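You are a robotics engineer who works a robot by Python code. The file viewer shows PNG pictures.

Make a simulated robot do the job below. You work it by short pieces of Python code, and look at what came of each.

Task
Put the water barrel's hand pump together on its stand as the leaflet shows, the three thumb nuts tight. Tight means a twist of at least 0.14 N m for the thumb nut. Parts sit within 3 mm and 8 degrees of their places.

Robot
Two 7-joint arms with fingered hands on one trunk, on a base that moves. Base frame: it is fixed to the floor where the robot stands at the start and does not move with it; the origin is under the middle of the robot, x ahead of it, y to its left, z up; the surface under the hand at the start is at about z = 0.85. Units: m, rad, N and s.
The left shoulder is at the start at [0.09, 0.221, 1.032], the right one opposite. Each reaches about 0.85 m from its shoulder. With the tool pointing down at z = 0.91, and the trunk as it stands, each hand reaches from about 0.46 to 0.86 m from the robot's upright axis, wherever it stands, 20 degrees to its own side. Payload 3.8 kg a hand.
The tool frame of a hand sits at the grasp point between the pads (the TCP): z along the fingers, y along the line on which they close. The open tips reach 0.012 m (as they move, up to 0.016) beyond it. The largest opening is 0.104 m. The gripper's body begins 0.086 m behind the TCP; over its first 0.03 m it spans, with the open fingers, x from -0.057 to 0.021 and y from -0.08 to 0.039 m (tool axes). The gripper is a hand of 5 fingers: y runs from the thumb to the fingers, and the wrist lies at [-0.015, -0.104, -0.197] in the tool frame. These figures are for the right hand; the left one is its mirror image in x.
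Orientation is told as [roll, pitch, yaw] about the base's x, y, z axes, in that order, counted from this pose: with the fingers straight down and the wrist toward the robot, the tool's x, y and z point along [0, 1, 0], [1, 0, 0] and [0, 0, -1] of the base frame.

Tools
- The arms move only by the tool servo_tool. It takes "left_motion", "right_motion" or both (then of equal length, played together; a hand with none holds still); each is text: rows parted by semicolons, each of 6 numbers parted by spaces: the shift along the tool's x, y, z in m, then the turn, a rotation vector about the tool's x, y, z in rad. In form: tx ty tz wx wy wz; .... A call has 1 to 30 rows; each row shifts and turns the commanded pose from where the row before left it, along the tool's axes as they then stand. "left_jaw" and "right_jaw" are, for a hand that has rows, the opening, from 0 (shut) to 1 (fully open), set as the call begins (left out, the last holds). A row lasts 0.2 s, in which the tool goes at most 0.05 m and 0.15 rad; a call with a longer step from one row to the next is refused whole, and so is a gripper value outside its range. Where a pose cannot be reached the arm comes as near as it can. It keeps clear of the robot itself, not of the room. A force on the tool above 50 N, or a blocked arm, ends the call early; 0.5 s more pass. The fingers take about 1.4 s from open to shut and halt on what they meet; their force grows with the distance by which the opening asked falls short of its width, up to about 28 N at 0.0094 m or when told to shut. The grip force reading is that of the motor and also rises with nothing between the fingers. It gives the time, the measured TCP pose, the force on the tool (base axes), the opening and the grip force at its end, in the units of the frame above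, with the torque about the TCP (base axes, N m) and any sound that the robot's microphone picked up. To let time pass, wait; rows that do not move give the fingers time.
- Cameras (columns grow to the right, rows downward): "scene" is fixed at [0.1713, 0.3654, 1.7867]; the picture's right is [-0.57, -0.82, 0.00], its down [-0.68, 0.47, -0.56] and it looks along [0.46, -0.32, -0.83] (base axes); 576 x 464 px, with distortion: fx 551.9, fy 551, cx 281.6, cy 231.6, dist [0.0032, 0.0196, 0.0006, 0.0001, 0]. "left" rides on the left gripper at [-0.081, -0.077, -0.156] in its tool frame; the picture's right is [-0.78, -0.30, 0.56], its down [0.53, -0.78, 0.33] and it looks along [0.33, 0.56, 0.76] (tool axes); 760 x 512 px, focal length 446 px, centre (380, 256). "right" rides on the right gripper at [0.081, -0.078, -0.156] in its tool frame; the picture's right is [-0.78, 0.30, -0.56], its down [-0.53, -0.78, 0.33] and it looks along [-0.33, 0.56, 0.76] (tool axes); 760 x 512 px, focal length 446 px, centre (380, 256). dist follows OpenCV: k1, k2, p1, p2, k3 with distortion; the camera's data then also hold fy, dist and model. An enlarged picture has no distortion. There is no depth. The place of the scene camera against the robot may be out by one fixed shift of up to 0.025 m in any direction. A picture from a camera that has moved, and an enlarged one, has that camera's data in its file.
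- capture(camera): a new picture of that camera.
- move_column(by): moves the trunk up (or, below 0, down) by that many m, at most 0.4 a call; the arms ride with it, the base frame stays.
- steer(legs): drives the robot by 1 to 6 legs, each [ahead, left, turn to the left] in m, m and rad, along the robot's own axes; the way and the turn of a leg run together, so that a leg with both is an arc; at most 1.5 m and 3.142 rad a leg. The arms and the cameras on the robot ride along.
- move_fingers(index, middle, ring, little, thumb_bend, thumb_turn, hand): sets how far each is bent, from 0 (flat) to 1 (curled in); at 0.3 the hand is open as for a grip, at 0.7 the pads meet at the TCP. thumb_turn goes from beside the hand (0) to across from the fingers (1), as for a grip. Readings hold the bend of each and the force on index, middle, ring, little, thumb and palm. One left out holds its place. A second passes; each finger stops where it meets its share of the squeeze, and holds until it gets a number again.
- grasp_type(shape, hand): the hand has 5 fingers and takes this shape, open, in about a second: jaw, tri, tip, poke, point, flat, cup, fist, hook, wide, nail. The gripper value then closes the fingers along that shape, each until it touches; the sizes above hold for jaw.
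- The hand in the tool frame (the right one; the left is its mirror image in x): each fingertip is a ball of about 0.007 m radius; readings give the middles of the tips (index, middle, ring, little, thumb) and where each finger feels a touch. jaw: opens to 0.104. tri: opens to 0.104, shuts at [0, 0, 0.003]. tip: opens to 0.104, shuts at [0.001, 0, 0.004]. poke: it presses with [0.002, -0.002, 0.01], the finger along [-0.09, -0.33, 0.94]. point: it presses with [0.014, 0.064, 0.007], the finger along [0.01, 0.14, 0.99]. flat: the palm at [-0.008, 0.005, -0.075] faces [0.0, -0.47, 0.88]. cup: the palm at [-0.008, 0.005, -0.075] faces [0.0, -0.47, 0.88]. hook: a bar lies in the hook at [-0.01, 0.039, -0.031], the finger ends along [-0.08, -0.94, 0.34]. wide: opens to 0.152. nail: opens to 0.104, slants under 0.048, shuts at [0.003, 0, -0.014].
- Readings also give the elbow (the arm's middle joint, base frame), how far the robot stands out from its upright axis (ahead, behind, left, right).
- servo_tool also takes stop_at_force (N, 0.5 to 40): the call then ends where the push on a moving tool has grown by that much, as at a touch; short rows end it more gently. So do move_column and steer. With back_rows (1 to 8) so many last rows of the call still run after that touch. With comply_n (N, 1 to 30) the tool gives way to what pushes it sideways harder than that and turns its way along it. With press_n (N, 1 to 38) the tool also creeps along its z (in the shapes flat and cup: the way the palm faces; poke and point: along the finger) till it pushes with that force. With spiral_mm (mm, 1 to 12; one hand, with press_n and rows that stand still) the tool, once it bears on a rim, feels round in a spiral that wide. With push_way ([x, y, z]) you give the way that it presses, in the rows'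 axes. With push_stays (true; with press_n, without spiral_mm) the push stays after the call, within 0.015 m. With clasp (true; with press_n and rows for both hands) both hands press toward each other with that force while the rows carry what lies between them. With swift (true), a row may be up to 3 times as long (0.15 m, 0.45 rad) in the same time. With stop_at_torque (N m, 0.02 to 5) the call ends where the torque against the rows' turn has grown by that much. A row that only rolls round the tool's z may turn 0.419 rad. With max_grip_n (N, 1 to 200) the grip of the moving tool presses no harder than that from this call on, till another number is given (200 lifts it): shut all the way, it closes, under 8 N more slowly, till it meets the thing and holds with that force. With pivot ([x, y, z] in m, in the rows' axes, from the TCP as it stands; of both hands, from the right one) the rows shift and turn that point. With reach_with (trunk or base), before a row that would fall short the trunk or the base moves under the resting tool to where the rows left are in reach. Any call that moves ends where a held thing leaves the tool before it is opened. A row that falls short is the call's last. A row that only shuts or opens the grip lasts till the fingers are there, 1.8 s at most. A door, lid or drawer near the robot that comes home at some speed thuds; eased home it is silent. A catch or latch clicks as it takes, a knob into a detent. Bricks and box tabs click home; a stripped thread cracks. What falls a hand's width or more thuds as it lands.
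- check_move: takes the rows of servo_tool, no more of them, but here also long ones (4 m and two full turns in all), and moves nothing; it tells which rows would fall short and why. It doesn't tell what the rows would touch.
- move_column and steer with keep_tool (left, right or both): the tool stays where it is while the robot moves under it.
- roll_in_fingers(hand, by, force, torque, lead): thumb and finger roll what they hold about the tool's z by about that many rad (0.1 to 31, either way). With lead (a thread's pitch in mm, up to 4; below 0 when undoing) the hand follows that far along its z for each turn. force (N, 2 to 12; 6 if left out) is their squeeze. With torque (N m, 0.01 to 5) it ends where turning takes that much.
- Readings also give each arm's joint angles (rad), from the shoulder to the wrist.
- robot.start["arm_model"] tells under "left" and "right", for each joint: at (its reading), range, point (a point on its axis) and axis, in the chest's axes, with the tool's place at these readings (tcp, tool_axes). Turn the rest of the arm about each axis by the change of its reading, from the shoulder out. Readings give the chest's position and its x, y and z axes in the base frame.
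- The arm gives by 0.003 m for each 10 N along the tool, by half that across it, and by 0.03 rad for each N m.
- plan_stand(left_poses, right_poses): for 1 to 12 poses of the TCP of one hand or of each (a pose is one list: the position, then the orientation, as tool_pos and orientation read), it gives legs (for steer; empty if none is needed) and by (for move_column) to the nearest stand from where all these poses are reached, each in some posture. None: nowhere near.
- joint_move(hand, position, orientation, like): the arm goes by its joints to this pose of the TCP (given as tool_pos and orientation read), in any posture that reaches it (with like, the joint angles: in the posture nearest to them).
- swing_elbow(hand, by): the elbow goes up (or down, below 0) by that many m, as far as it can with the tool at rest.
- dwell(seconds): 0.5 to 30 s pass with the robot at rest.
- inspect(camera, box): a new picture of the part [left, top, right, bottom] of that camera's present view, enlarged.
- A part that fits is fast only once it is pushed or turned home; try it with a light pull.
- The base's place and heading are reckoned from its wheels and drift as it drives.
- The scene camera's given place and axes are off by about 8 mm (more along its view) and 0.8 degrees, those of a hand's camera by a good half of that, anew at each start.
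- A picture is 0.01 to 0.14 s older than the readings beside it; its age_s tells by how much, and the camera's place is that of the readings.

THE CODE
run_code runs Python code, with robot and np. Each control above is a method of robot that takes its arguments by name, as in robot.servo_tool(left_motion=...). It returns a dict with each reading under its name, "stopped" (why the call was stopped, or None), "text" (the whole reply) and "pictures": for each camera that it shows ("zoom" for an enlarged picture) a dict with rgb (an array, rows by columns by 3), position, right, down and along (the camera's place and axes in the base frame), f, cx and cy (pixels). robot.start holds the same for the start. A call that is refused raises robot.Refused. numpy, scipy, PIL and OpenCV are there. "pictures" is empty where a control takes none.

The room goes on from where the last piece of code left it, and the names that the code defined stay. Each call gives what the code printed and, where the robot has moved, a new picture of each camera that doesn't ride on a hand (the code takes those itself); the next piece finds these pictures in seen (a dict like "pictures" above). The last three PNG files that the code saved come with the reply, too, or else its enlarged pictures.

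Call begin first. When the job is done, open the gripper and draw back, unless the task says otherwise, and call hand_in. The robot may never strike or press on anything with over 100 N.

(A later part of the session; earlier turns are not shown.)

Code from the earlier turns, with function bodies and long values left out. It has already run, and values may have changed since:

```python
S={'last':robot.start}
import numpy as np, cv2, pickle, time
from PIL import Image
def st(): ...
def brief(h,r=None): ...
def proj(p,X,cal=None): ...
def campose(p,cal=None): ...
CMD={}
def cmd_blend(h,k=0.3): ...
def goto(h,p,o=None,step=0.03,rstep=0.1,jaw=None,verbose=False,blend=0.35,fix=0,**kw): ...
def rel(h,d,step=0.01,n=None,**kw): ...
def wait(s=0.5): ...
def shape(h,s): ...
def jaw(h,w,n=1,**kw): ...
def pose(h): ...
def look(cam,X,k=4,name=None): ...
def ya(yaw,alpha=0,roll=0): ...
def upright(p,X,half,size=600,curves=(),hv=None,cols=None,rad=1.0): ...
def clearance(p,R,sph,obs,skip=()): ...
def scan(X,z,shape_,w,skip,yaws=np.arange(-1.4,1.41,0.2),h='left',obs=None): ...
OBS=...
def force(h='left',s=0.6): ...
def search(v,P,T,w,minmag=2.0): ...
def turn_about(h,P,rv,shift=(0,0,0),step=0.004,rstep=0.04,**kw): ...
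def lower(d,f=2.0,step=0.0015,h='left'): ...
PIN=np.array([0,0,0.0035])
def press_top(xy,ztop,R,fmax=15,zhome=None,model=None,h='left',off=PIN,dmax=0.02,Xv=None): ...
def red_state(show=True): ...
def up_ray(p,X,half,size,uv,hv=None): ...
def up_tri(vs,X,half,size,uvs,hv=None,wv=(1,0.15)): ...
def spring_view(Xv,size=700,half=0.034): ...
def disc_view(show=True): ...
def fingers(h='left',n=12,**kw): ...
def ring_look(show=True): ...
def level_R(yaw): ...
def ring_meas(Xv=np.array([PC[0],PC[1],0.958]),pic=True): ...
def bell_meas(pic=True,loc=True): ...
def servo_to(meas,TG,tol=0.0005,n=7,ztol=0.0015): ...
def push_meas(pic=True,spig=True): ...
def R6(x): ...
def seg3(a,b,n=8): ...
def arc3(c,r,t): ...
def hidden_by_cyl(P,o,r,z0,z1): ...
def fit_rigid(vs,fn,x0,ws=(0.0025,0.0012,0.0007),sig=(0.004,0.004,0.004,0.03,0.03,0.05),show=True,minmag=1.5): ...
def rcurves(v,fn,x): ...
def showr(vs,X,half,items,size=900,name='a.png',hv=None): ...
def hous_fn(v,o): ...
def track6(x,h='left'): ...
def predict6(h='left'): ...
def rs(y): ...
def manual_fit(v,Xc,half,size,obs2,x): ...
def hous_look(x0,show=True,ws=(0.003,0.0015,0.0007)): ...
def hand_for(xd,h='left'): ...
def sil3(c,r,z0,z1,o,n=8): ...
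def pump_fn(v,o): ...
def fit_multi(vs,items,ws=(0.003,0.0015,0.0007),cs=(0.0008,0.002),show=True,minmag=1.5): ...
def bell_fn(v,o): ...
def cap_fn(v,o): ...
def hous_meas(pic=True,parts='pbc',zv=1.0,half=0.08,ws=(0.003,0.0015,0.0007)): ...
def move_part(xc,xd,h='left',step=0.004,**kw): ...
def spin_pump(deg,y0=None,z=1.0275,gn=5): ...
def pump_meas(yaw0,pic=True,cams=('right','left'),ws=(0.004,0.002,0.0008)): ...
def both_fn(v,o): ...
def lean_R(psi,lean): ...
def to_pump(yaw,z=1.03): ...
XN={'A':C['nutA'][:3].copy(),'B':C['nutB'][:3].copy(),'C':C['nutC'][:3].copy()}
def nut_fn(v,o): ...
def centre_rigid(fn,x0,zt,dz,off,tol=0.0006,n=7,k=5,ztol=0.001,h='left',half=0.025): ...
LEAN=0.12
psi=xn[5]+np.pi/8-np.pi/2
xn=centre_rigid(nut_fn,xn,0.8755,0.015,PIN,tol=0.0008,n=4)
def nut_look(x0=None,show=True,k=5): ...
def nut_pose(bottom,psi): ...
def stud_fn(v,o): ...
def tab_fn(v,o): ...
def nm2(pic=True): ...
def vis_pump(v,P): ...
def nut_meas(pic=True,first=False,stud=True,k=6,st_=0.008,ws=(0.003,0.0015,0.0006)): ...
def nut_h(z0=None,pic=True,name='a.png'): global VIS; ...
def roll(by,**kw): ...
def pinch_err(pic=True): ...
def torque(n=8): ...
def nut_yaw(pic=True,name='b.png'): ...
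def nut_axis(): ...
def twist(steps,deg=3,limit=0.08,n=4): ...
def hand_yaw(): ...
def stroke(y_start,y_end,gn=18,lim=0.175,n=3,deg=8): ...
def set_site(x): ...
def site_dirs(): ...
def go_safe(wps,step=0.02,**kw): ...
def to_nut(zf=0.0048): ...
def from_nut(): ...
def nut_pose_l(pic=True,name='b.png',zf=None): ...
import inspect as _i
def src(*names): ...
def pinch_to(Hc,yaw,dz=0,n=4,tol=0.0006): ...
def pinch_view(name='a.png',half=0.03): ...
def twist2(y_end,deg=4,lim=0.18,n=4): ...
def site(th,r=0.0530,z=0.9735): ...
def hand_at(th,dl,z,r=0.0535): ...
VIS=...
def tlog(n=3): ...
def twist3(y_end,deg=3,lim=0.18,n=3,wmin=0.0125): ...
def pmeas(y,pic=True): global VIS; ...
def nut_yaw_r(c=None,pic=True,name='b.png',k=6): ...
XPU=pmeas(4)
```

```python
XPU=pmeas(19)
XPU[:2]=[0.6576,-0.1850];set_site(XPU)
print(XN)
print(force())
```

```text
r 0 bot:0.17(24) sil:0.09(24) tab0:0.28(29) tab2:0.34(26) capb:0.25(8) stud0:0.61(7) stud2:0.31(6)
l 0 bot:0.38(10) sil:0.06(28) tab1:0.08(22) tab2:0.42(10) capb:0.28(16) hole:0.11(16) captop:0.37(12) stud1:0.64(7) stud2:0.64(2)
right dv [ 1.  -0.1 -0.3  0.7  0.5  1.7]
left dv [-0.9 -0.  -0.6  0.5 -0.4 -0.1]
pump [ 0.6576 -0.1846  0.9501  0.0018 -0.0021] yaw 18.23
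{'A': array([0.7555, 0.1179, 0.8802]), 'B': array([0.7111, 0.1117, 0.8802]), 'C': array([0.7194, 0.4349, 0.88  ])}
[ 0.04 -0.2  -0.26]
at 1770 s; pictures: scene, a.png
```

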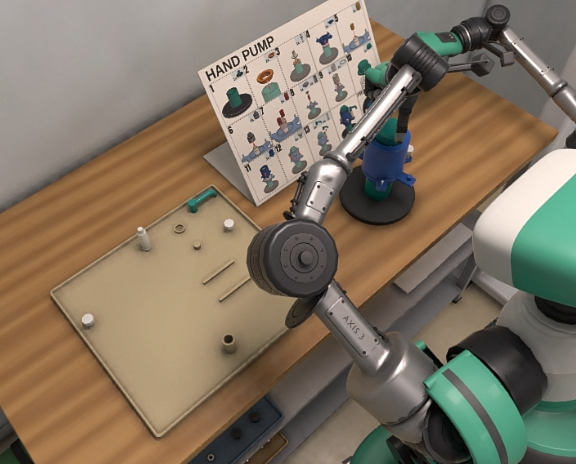

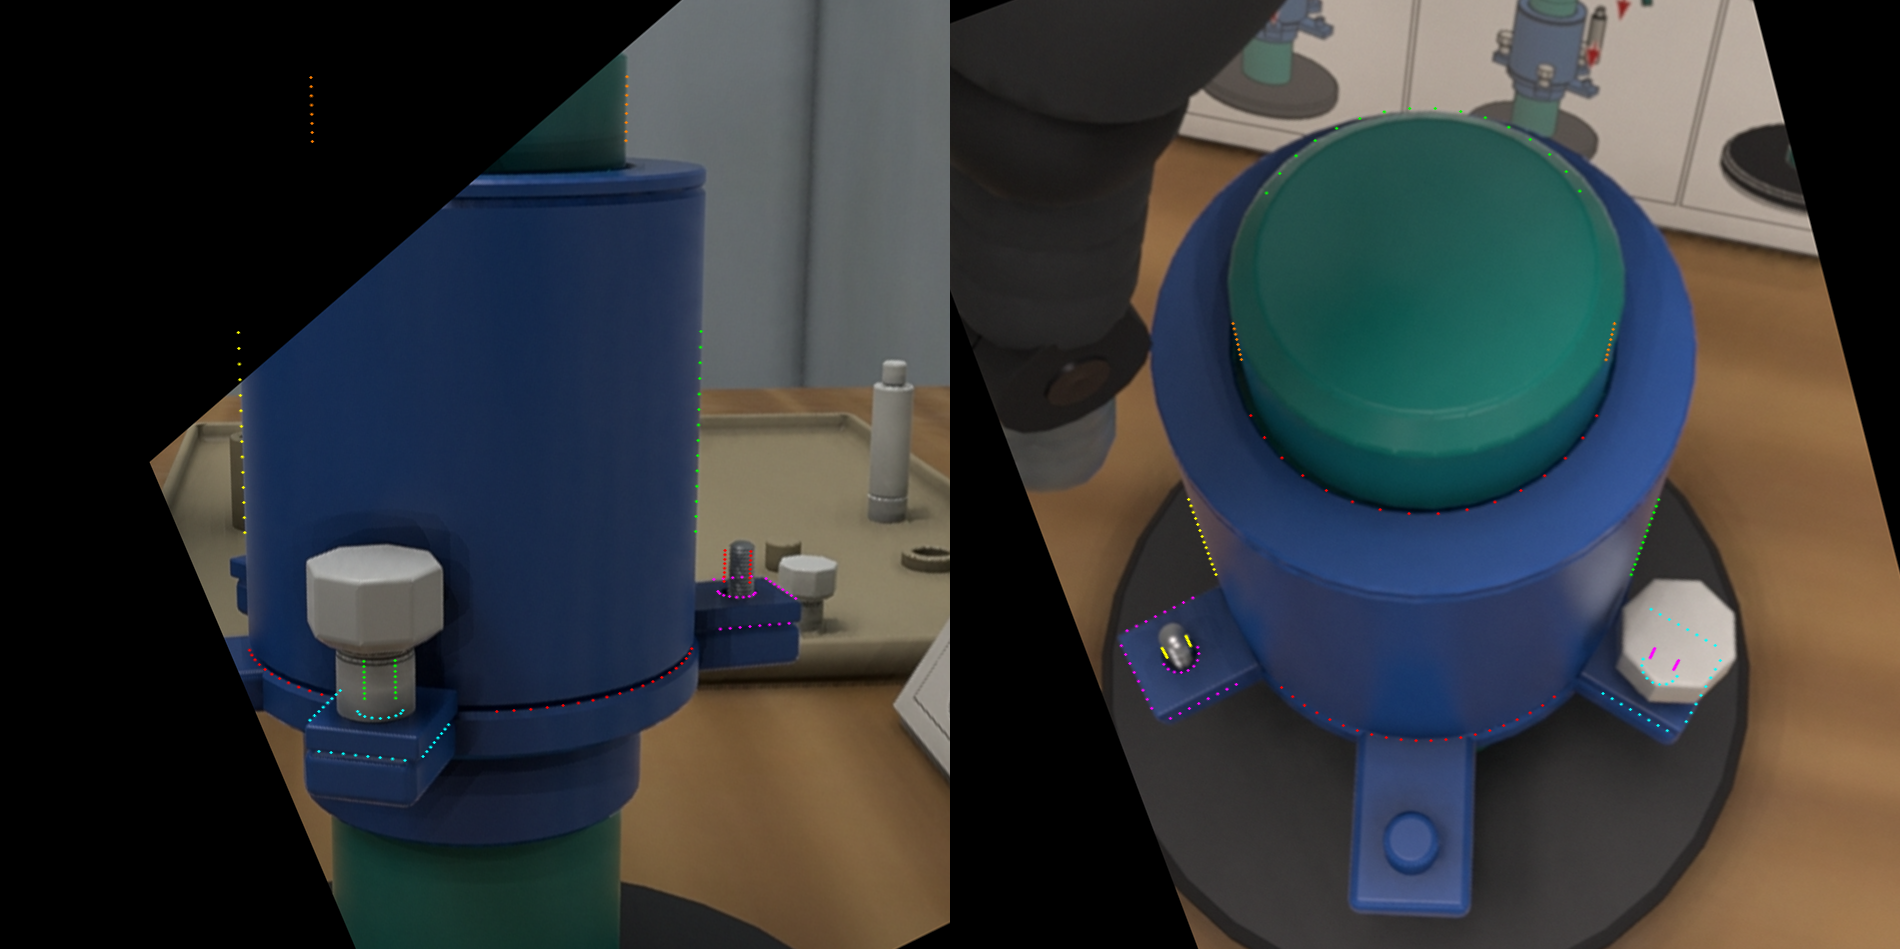

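```python
print(np.degrees(psi),xn,[ (o if not isinstance(o,np.ndarray) else o.shape) for o in (OBS if isinstance(OBS,(list,tuple)) else list(OBS))][:12])
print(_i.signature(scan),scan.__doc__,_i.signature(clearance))
p=CMD['left'][0]
goto('left',[p[0],p[1],1.11],step=0.02);shape('left','tip');jaw('left',0.034,max_grip_n=5)
RA_=lean_R(np.radians(-10),LEAN)
ok=go_safe([([0.67,-0.05,1.11],ya(-0.3)),([0.70,0.10,1.06],RA_),(np.r_[XN['A'][:2],0.97],RA_)],step=0.025);wait();cmd_blend('left',0.4)
if ok: go_safe([(np.r_[XN['A'][:2]+[-0.001,-0.001],0.915],RA_)],step=0.01,stop_at_force=3);wait()
v=look('left',np.r_[XN['A'][:2],0.87],3);v['dv']=np.zeros(6);x0=np.r_[XN['A'][:2],0.857,0,0,0]
showr([v],np.r_[XN['A'][:2],0.87],0.04,[(nut_fn,x0)],800);print(brief('left'))
```

```text
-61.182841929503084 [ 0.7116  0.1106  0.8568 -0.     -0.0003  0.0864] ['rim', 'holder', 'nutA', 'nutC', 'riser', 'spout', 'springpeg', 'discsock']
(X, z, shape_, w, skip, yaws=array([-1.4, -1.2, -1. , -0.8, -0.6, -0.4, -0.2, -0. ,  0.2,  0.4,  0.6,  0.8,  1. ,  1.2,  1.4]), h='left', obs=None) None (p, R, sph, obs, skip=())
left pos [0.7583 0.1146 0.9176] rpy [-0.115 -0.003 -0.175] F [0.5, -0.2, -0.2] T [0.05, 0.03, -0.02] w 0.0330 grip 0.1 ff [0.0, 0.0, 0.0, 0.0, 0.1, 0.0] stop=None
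at 1783 s; pictures: scene, a.png
```

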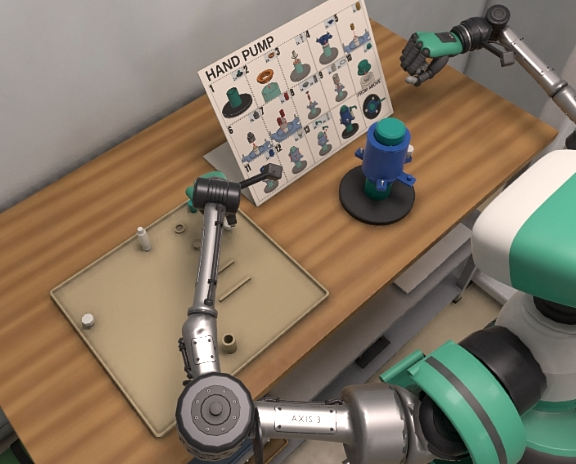

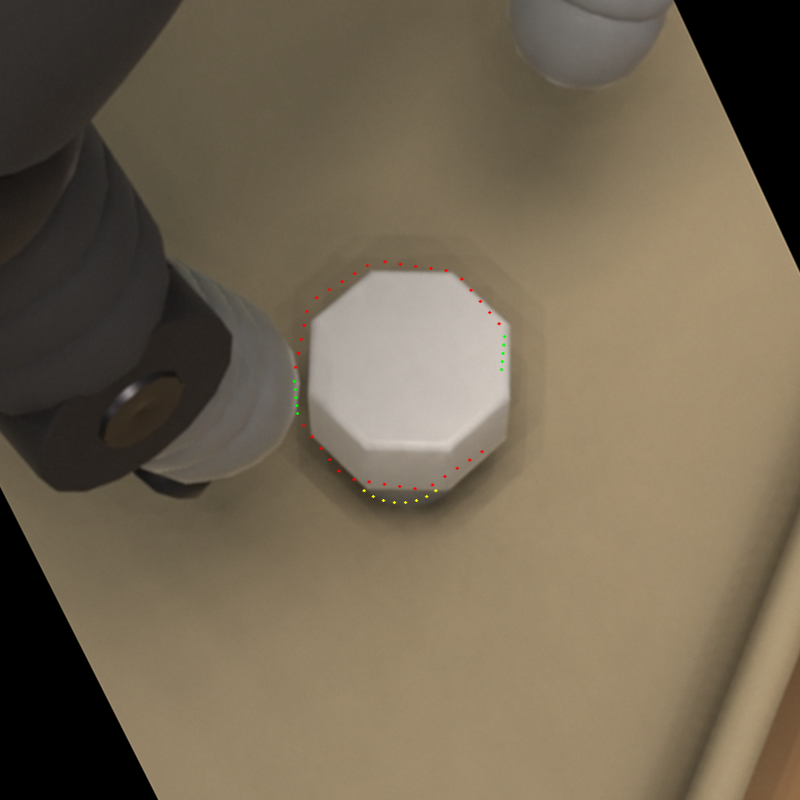

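```python
def fit_tray_nut(c,k=5):
    v=look('left',np.r_[c[:2],0.87],k);v['dv']=np.zeros(6);best=(-1,None)
    for y0 in np.radians([0,15,30]):
        x=fit_rigid([v],nut_fn,np.r_[c[:2],0.8568,0,0,y0],ws=(0.003,0.0015,0.0006),sig=(0.003,0.003,0.0002,0.001,0.001,0.15),show=False)
        R=R6(x);o=R.T@(campose(v)[0]-x[:3]);P,T=dict(nut_fn(v,o))['head'];Pw=x[:3]+P@R.T
        e=search(v,Pw,T@R.T,0.0005,4);res=np.abs(((proj(v,Pw[e[0]])-e[1])*e[2]).sum(1)*e[3]*1000);sc=(res<0.15).sum()
        if sc>best[0]: best=(sc,x)
    x=best[1];showr([v],np.r_[c[:2],0.87],0.03,[(nut_fn,x)],700);print(best[0],np.round(x,4),np.degrees(x[5]));return x
xn=fit_tray_nut(XN['A'])
fl=np.degrees(xn[5])+22.5;psiA=fl+45*np.round((-20-fl)/45);print(psiA)
RN=lean_R(np.radians(psiA),LEAN)
go_safe([(np.r_[xn[:2],0.897]-RN@PIN,RN)],step=0.006,stop_at_force=2);wait();cmd_blend('left',0.3)
xn=fit_tray_nut(xn);p,R=pose('left');print('axis vs pinch',np.round((xn[:3]-(p+R@PIN))*1000,1))
```

```text
19 [ 0.7557  0.1168  0.8567  0.     -0.0001  0.1187] 6.799109015575296
-15.700890984424703
25 [ 0.7554  0.1158  0.8567  0.0001 -0.0001  0.919 ] 52.655014316393135
axis vs pinch [ -0.7  -2.1 -41.5]
at 1784 s; pictures: scene, a.png
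```

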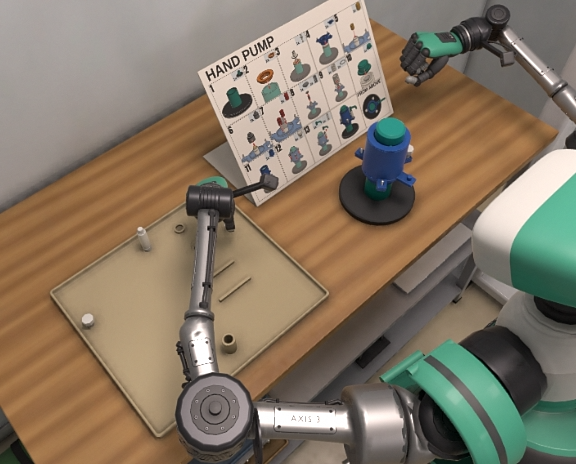

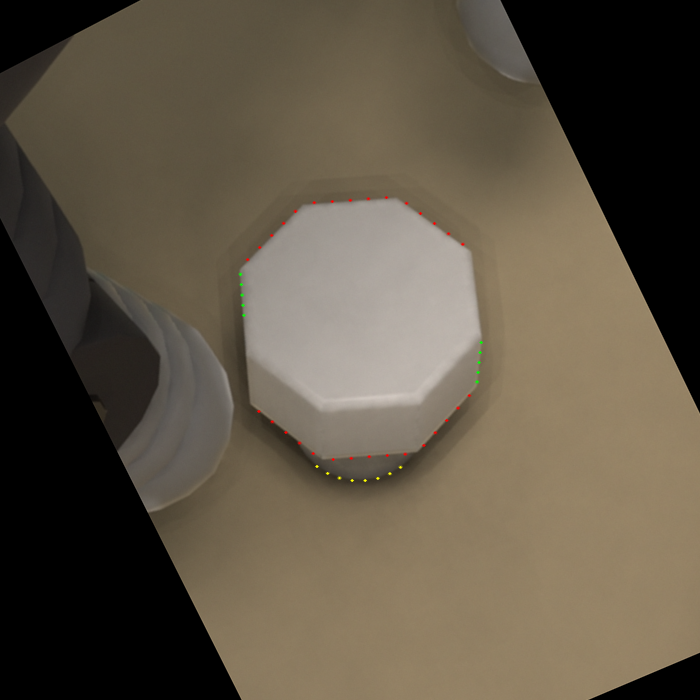

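```python
def centre_nut(xn,zt,n=6,tol=0.0006):
    G=[]
    for i in range(n):
        v=look('left',np.r_[xn[:2],0.87],5);v['dv']=np.zeros(6)
        xn=fit_rigid([v],nut_fn,xn,ws=(0.002,0.001,0.0005),sig=(0.003,0.003,0.0002,0.001,0.001,0.05),show=False)
        p,R=pose('left');e=np.r_[xn[:2],zt]-(p+R@PIN);print(np.round(e*1000,1),end=' ')
        if (np.linalg.norm(e[:2])<tol and abs(e[2])<0.001) or i==n-1: break
        if abs(e[2])<0.003: G.append(CMD['left'][0]+e);w=0.7**np.arange(len(G))[::-1];g=(np.array(G)*w[:,None]).sum(0)/w.sum();d=g-CMD['left'][0]
        else: d=e
        r=rel('left',d,step=0.003,stop_at_force=2);wait()
    showr([v],np.r_[xn[:2],0.87],0.03,[(nut_fn,xn)],700);print();return xn
xn=centre_nut(xn,0.8755)
print(force())
```

```text
[ -0.6  -2.  -22.7] [2.3 0.8 0.7] [-1.3  3.8  0.3] [-1.  -2.9 -0.7] [ 1.7 -0.1 -0.3] [ 0.5 -1.1 -1.1] 
[ 0.07 -0.24  0.05]
at 1792 s; pictures: scene, a.png
```

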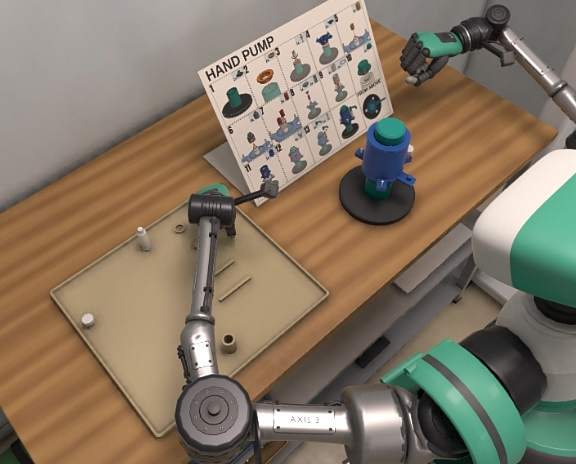

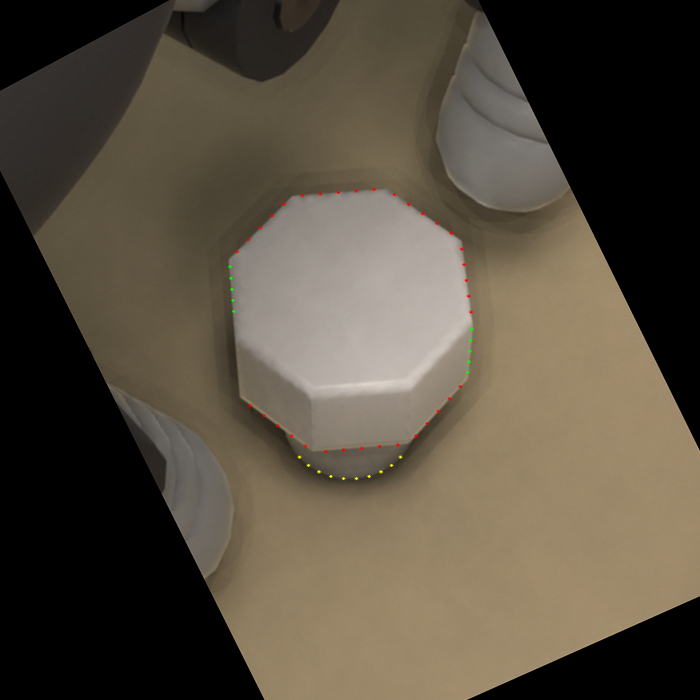

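```python
track6(xn)
jaw('left',0.0,max_grip_n=5);wait(1.0);tlog(2)
rel('left',[0,0,0.012],step=0.003);rel('left',[0,0,0.05],step=0.01);wait();print(brief('left'))
x=nut_look()
```

```text
yaw -16 Tz -0.005/-0.005 F [0.1 0.1 0.1] w 14.4 ff [5.4, 5.3] tips [[-0.3, 13.7, 3.7], [0.6, -17.2, 3.8]] touch [[0.3, -4.4, 1.4], [-0.3, 6.6, -0.9]] bend 0.64 0.64
left pos [0.7568 0.1156 0.9397] rpy [-0.116  0.    -0.277] F [1.1, 0.4, -0.2] T [0.0, 0.0, 0.0] w 0.0144 grip 5.2 ff [5.3, 0.0, 0.1, 0.1, 5.3, 0.0] stop=None
pose [ 0.7545  0.117   0.9159 -0.0026 -0.0287] yaw 54.53 lhead:0.06(27) lhs:0.07(10) lfoot:0.02(8)
head centre in tool [-0.4 -1.1  5.2] axis [-0.121 -0.028 -0.992]
at 1799 s; pictures: scene, a.png
```

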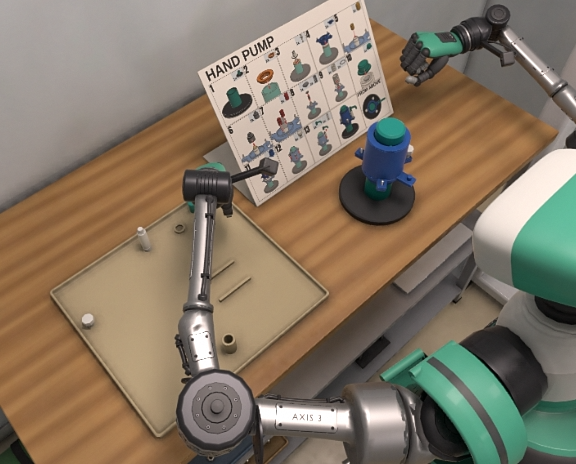

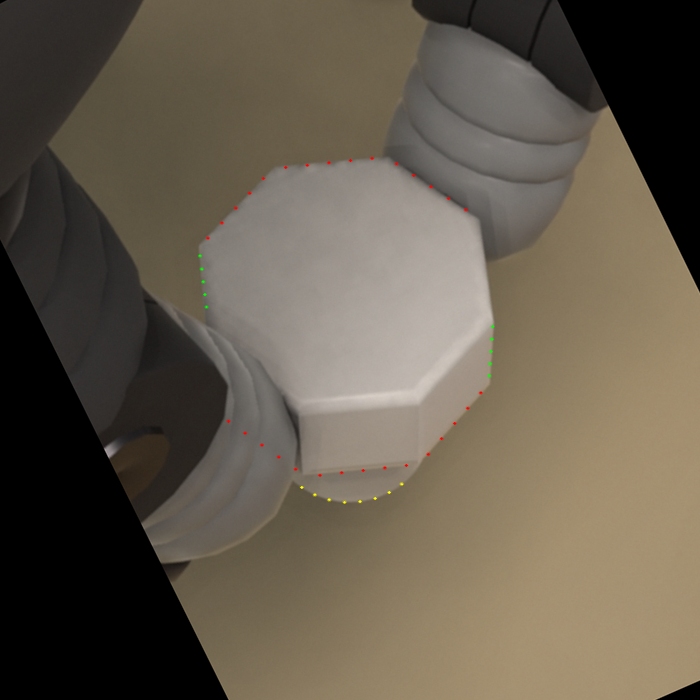

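```python
th,ur,ut=site_dirs();PSI=th-np.pi/2-0.19;SF=S['stud'][:3].copy();print(np.degrees(th),SF)
p=CMD['left'][0]
w=[([p[0]-0.02,p[1],1.06],CMD['left'][1]),([0.72,-0.03,1.09],lean_R(-0.7,0.08)),nut_pose(SF+0.035*ur+[0,0,0.115],th-np.pi/2+0.3),nut_pose(SF+0.03*ur+[0,0,0.055],th-np.pi/2)]
ok=go_safe(w,step=0.02);wait();cmd_blend('left',0.4)
if ok: ok=go_safe([nut_pose(SF+0.012*ur+[0,0,0.020],PSI)],step=0.005,stop_at_force=2);wait()
print(ok,brief('left'))
x=nut_meas(first=True)
```

```text
18.230766703198185 [ 0.7071 -0.1692  0.95  ]
True left pos [ 0.721  -0.1671  0.9932] rpy [-0.123  0.034 -1.449] F [0.9, -0.2, 0.2] T [0.01, 0.03, 0.0] w 0.0144 grip 4.9 ff [5.2, 0.0, 0.0, 0.0, 5.2, 0.0] stop=None
r 0 head:0.19(8) hs:0.13(5) shank:0.10(12) foot:0.13(14)
r 1 tab:0.08(18) wall:0.03(14)
r 2 ribsil:0.07(20) ribdome:0.13(9)
l 0 head:0.05(26) hs:0.09(10) foot:0.03(10)
l 1 tab:0.03(21) wall:0.03(14) top:0.05(5)
l 2 ribsil:0.06(18) ribdome:0.44(9)
right dv [-0.  -0.6  0.3  0.7 -0.7  0.7]
left dv [-0.5 -0.5 -0.5  0.4 -0.2  0.1]
nut foot - stud foot mm [10.7  7.1 19.6] tilt [0.008 0.003] yaw -12.5
at 1809 s; pictures: scene, a.png
```

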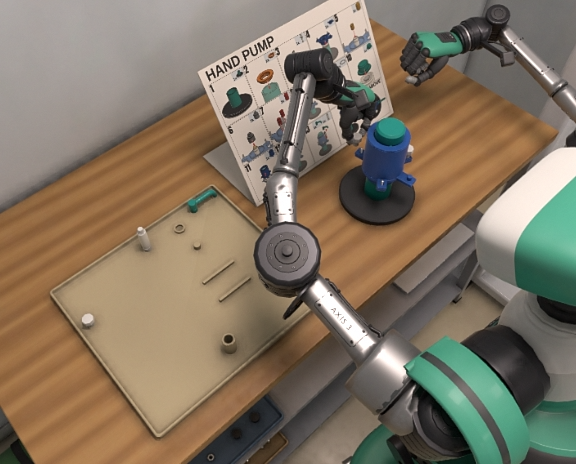

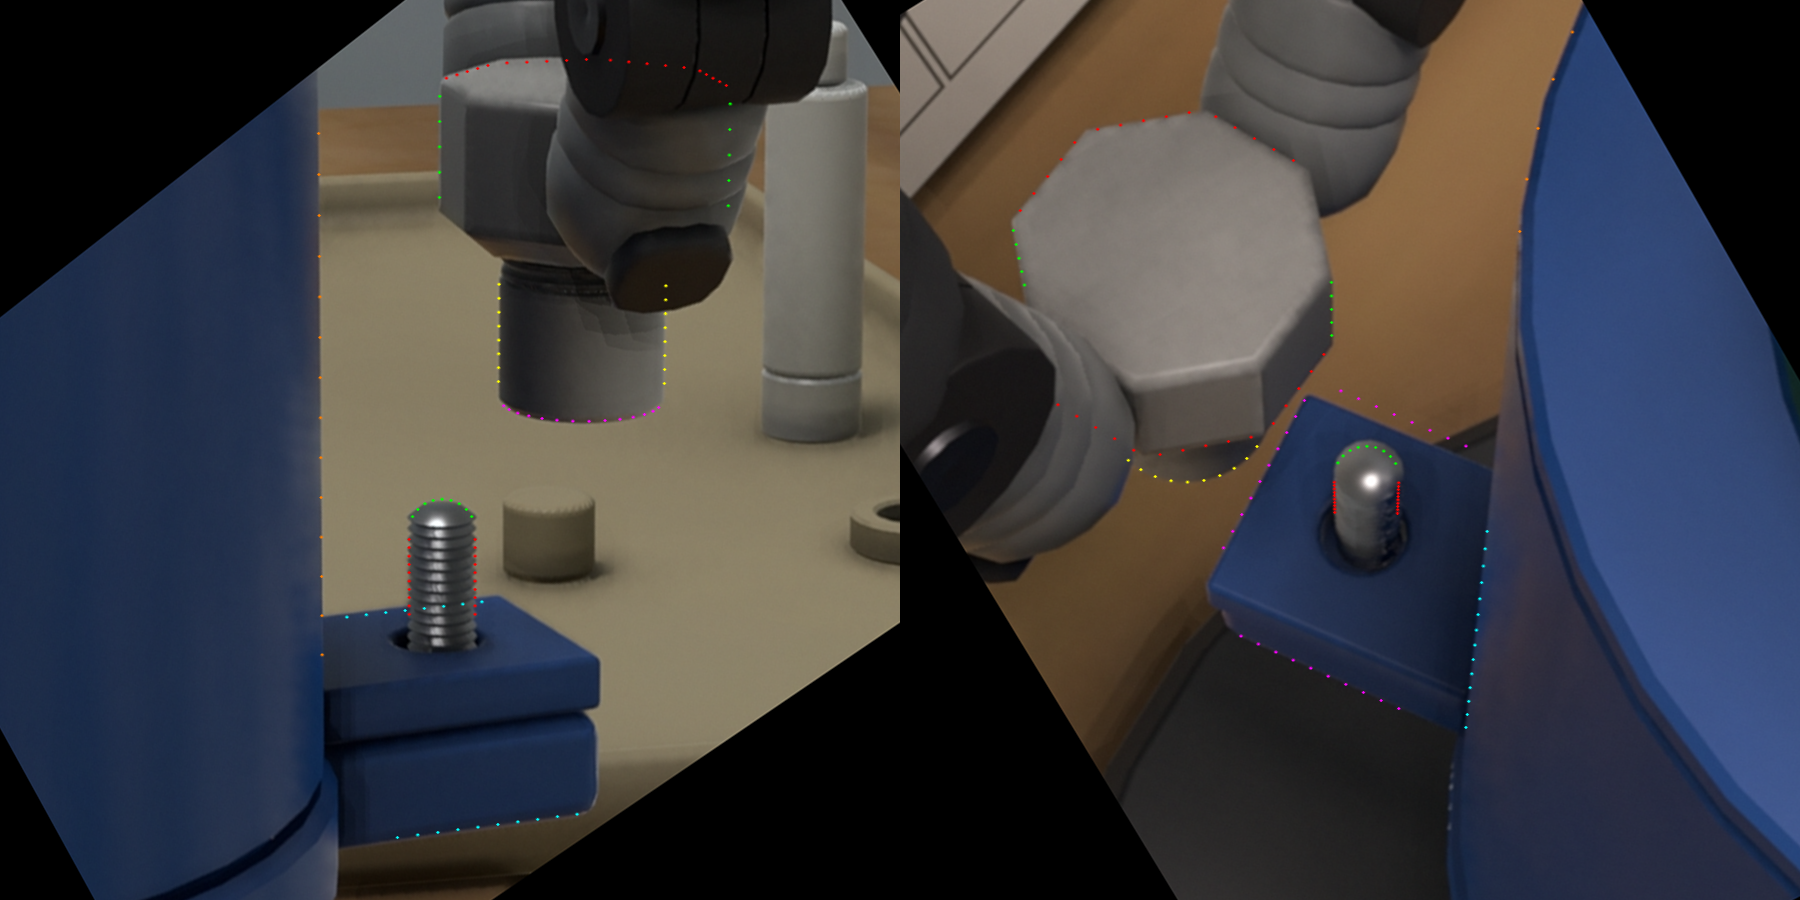

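```python
print(S['stud'],S['tab'],np.degrees(S['tab'][5]))
q=R6(S['tab']).T@(S['stud'][:3]-S['tab'][:3]);S['srel']=q[:2];print(q)
th,ur,ut=site_dirs()
TG=S['stud'][:3]+[0,0,0.018]+0.003*ur
x,b=servo_to(nm2,TG,tol=0.0012,n=3)
TG=S['stud'][:3]+[0,0,0.017]+0.0002*ur
x,b=servo_to(nm2,TG,tol=0.0006,n=9,ztol=0.0012);print(force())
```

```text
[ 0.7065 -0.1703  0.9501  0.      0.      0.    ] [ 0.6565 -0.1857  0.9501 -0.      0.      0.294 ] 16.844752131895373
[ 0.0523  0.0003 -0.    ]
nut foot - stud foot mm [10.7  7.1 19.6] tilt [0.011 0.003] yaw -12.5
nut foot - stud foot mm [ 1.2  1.  17.8] tilt [0.014 0.004] yaw -12.4
nut foot - stud foot mm [ 2.3  0.6 17.9] tilt [0.015 0.004] yaw -12.6
nut foot - stud foot mm [ 2.3  0.6 17.9] tilt [0.016 0.004] yaw -12.6
nut foot - stud foot mm [ 2.3  0.6 17.9] tilt [0.017 0.003] yaw -12.6
nut foot - stud foot mm [ 1.   0.2 17.2] tilt [0.018 0.004] yaw -12.3
nut foot - stud foot mm [ 0.  -0.1 16.7] tilt [0.019 0.004] yaw -12.3
nut foot - stud foot mm [ 0.  -0.1 16.7] tilt [0.02  0.004] yaw -12.1
[-0.17 -0.19 -0.14]
at 1814 s; pictures: scene, a.png
```

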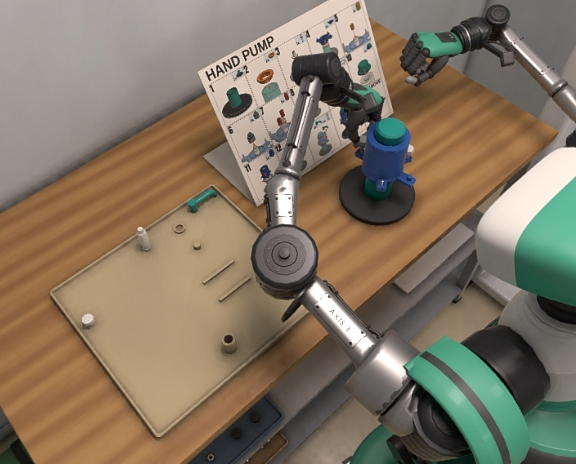

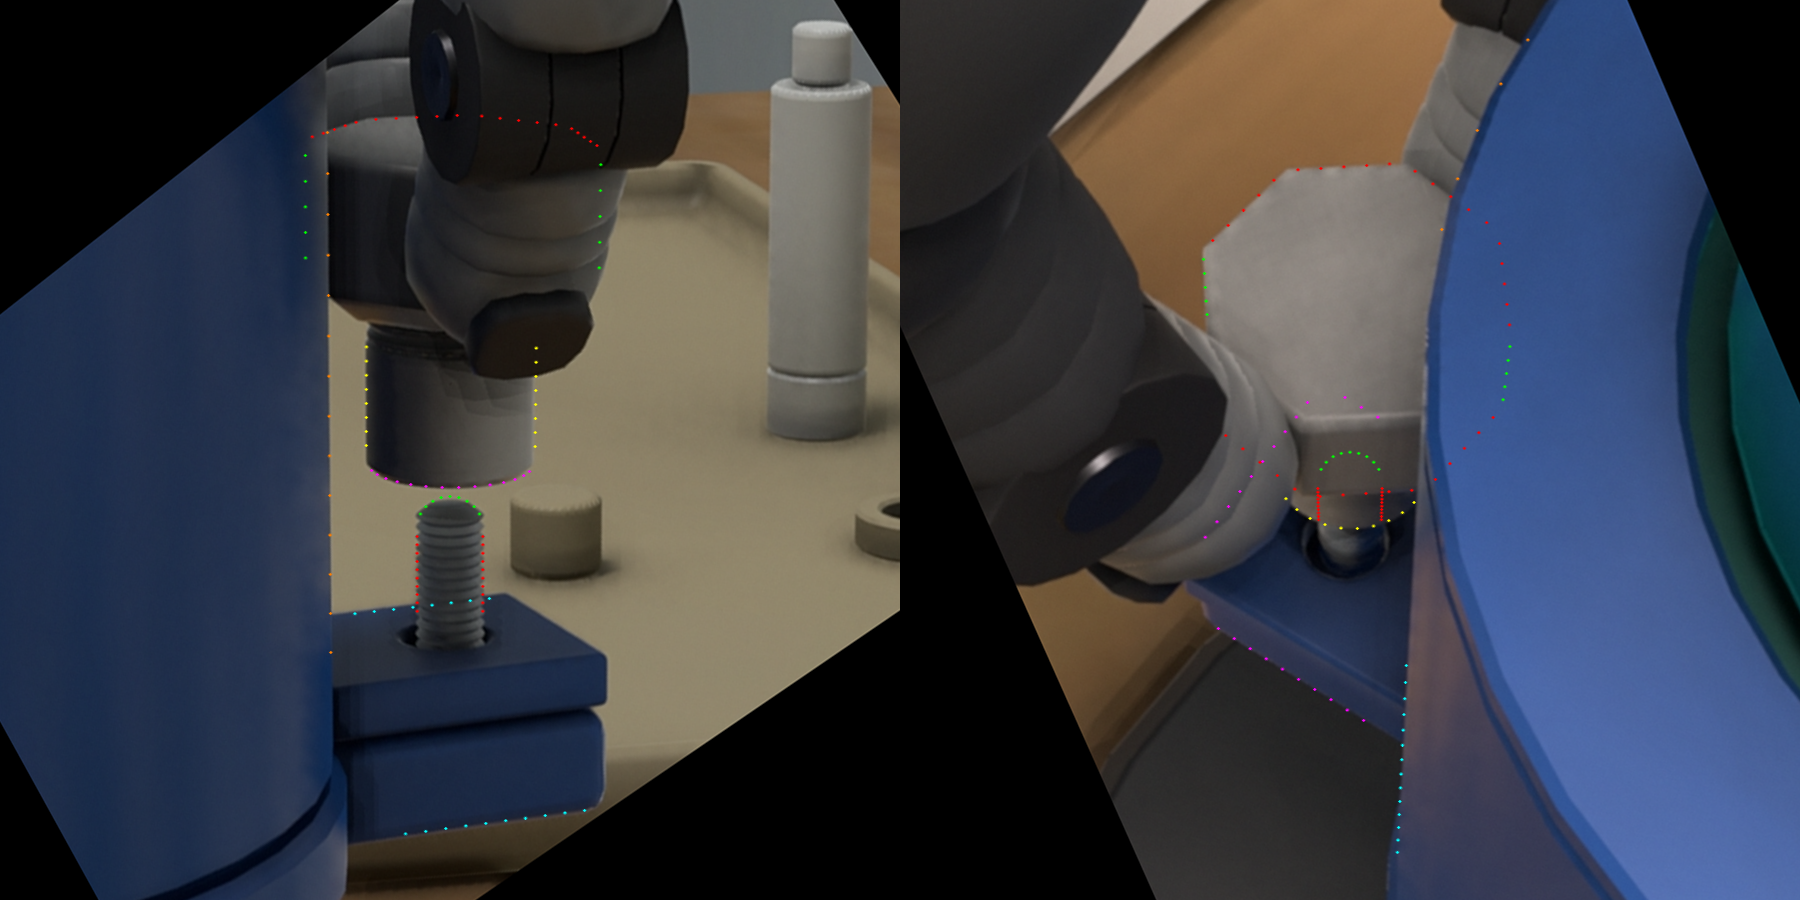

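```python
r=lower(0.0095,1.5);wait();print(force());x=nut_meas()
```

```text
lowered 8.6 mm free F [-0.41  0.37 -0.38] w 0.0107 [4.5, 0.0, 0.1, 0.0, 4.1, 0.1]
[-0.26 -0.23 -0.65]
nut foot - stud foot mm [ 1.  -1.5  8. ] tilt [0.014 0.   ] yaw -11.9
at 1818 s; pictures: scene, a.png
```

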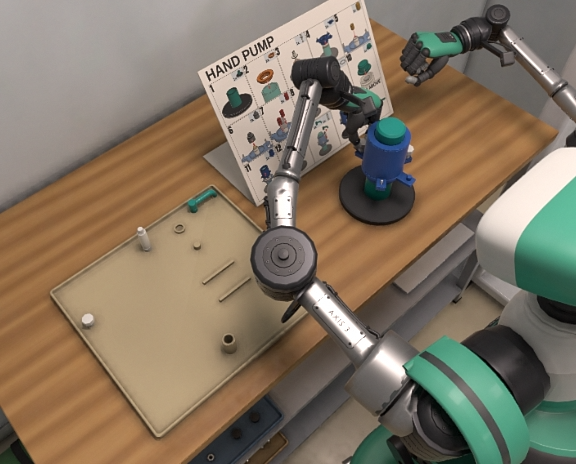

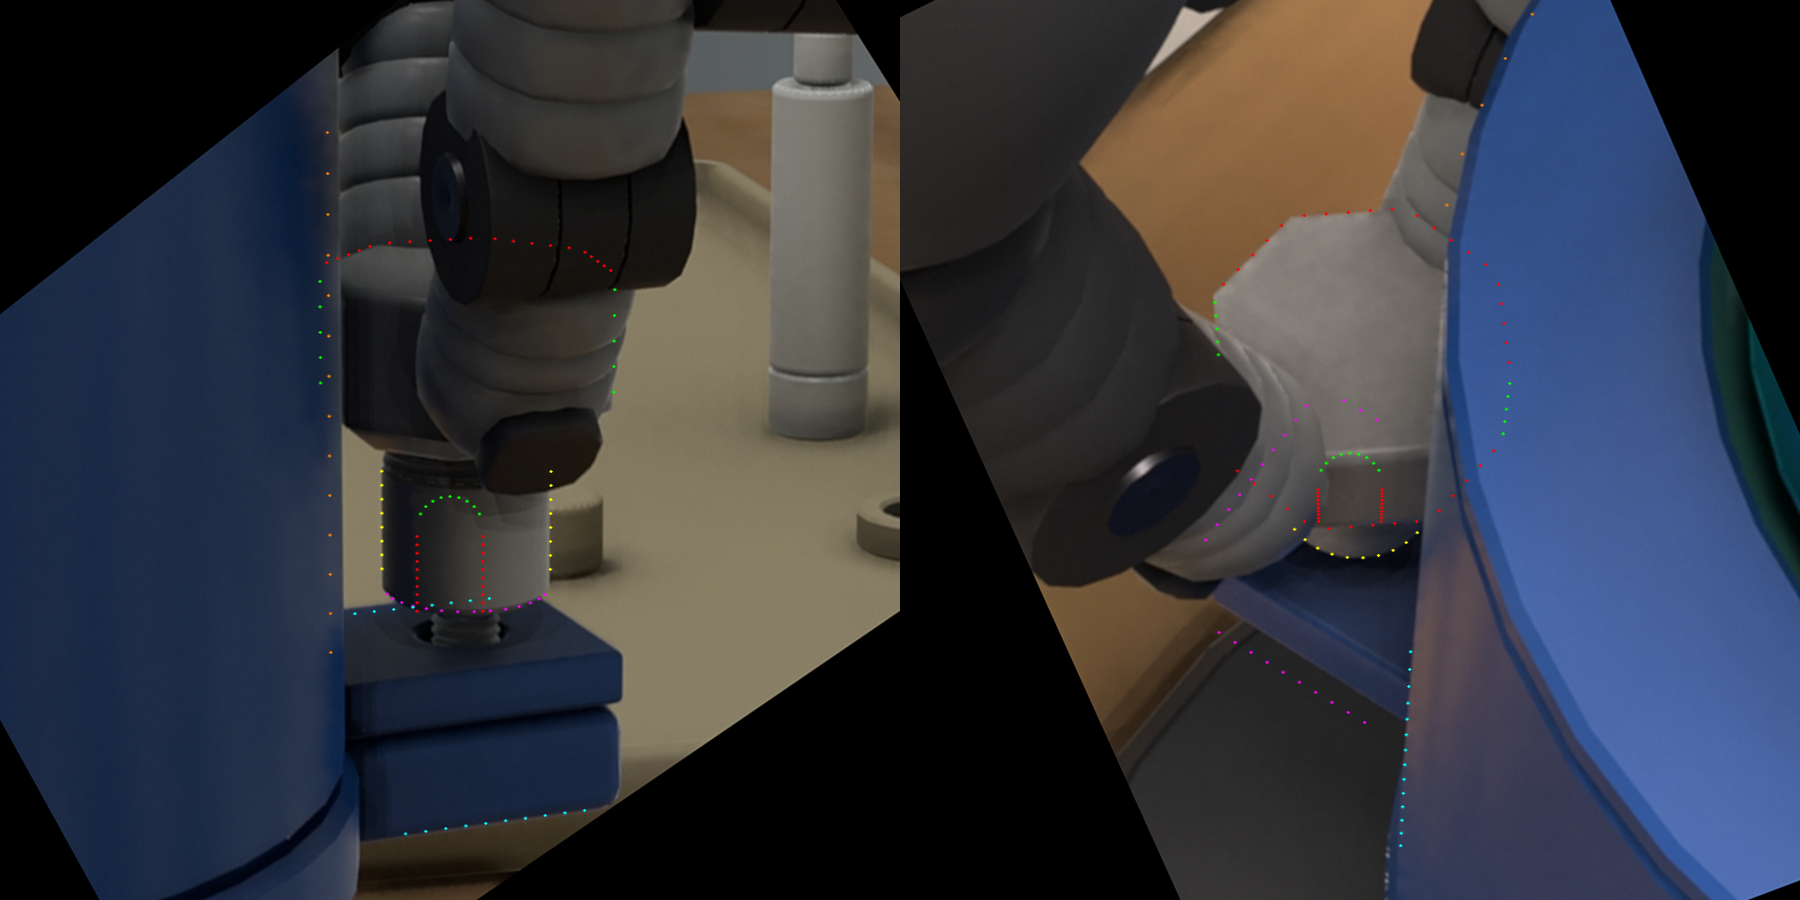

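```python
for i in range(5): tlog(1)
print(st()['left_finger_force'],st()['left_bend'])
```

```text
yaw -83 Tz 0.000/-0.003 F [-0.2 -0.  -0.8] w 10.7 ff [4.5, 4.3] tips [[-1.8, 11.1, 3.8], [-1.3, -13.9, 2.3]] touch [[0.2, -2.4, 0.4], [0.6, 2.9, 1.1]] bend 0.65 0.65
yaw -83 Tz -0.030/-0.009 F [-0.   0.2 -0.3] w 10.7 ff [4.5, 4.3] tips [[-1.8, 11.1, 3.8], [-1.3, -13.9, 2.3]] touch [[0.1, -2.4, -0.5], [0.0, 2.3, 0.6]] bend 0.65 0.65
yaw -83 Tz -0.010/-0.002 F [-0.1  0.  -0. ] w 10.7 ff [4.5, 4.3] tips [[-1.8, 11.1, 3.8], [-1.3, -13.9, 2.3]] touch [[0.6, -1.4, 0.2], [-0.1, 3.3, 1.1]] bend 0.65 0.65
yaw -83 Tz 0.000/0.003 F [ 0.  -0.1 -0. ] w 10.7 ff [4.5, 4.3] tips [[-1.8, 11.1, 3.8], [-1.3, -13.9, 2.3]] touch [[0.5, -2.7, -0.1], [0.7, 3.5, 1.2]] bend 0.65 0.65
yaw -83 Tz 0.010/-0.004 F [-0.   0.1 -0.3] w 10.7 ff [4.5, 4.3] tips [[-1.8, 11.1, 3.8], [-1.3, -13.9, 2.3]] touch [[1.4, -2.7, 0.0], [0.4, 2.4, 1.3]] bend 0.65 0.65
5.1 [0.65, 1.0, 1.0, 1.0, 0.65, 1.0]
at 1821 s; pictures: scene
```

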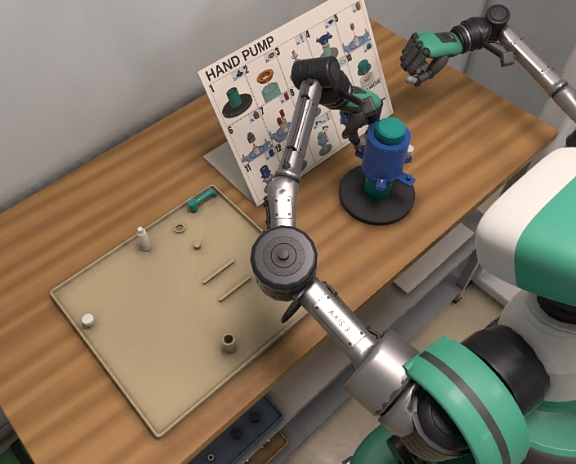

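```python
jaw('left',0.027,max_grip_n=5);wait(1.0);tlog(1)
z=nut_h(0.008);pinch_view('b.png')
```

```text
yaw -83 Tz -0.010/-0.005 F [0.4 0.2 0.2] w 25.2 ff [0.0, 0.0] tips [[0.4, 21.0, 3.8], [-0.7, -21.5, 2.9]] touch [None, None] bend 0.58 0.6
nut foot 7.70 mm over the plate, pump yaw 16.6
head - pinch mm [-3.2  1.3 -1.8]
at 1824 s; pictures: scene, a.png, b.png
```

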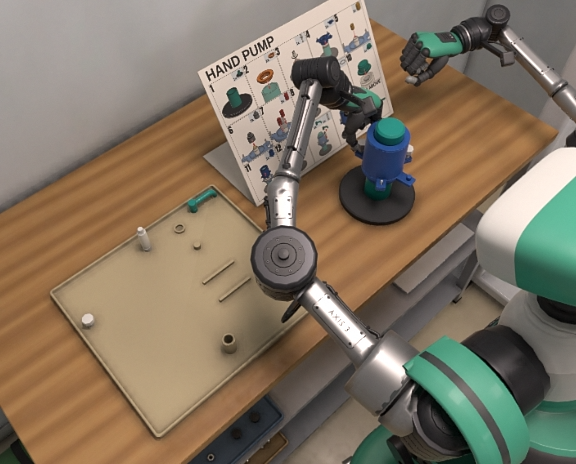

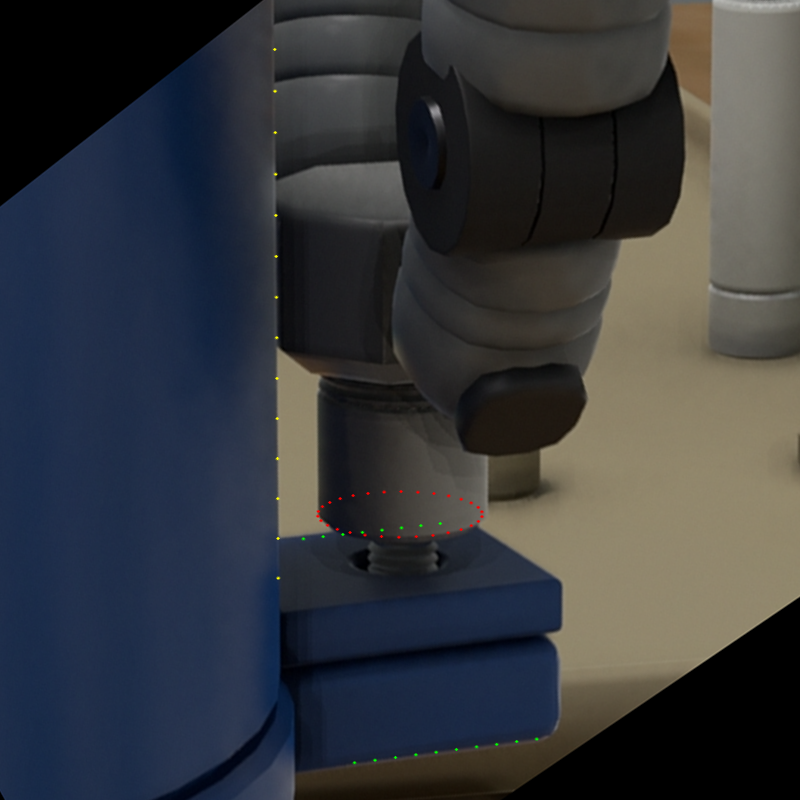

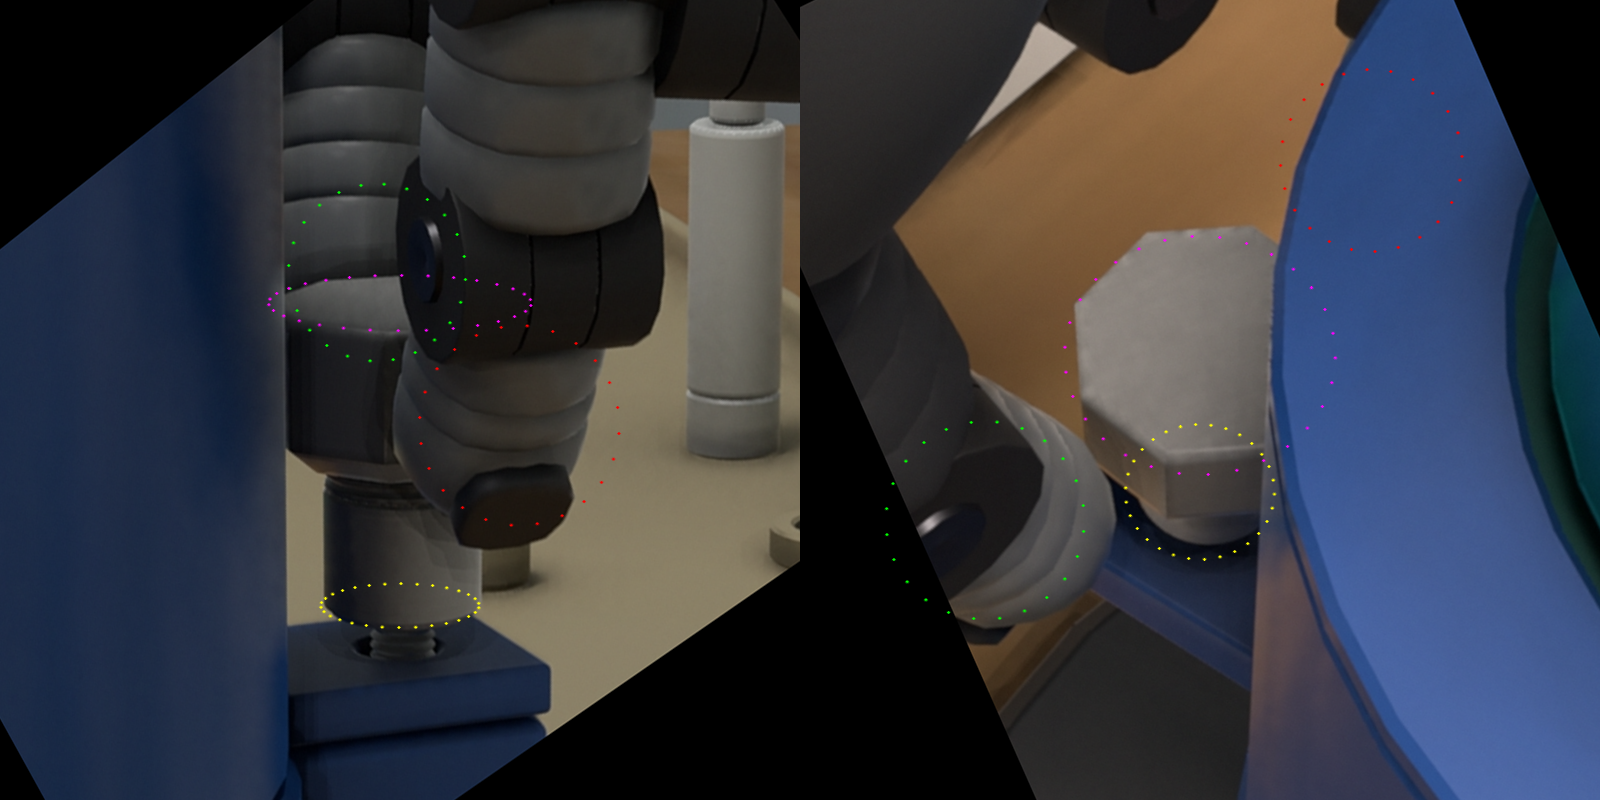

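```python
def head_c(dz=0): return np.r_[S['stud'][:2],0.950+S['nz']+0.0187+dz]
pinch_to(head_c(),-77,-0.001)
nut_yaw_r(pic=False)
r=roll(7,force=4,lead=0.8,torque=0.05)
z=nut_h(0.007);pinch_view('b.png')
```

```text
pinch err (tool) mm [ 1.1 -0.7  4.6] yaw -77.0
nut yaw 23.0, on pump 6.4 (mod 45), side offset 0.6 mm

  >> fingers rolled : 6.912
  >> strokes : 12
left pos [ 0.7086 -0.1725  0.9783] rpy [-0.121  0.004 -1.308] F [0.4, 0.3, 0.0] T [0.0, 0.04, 0.02] w 0.0372 grip 0.1 ff [0.0, 0.1, 0.1, 0.1, 0.0, 0.0] stop=the twist at the wrist rose to the torque asked for [[-0.5, 26.2, 3.8], [0.1, -26.9, 3.3]] t 1865.5
nut foot 4.10 mm over the plate, pump yaw 16.7
head - pinch mm [-0.6 -0.1 -2. ]
at 1866 s; pictures: scene, a.png, b.png
```

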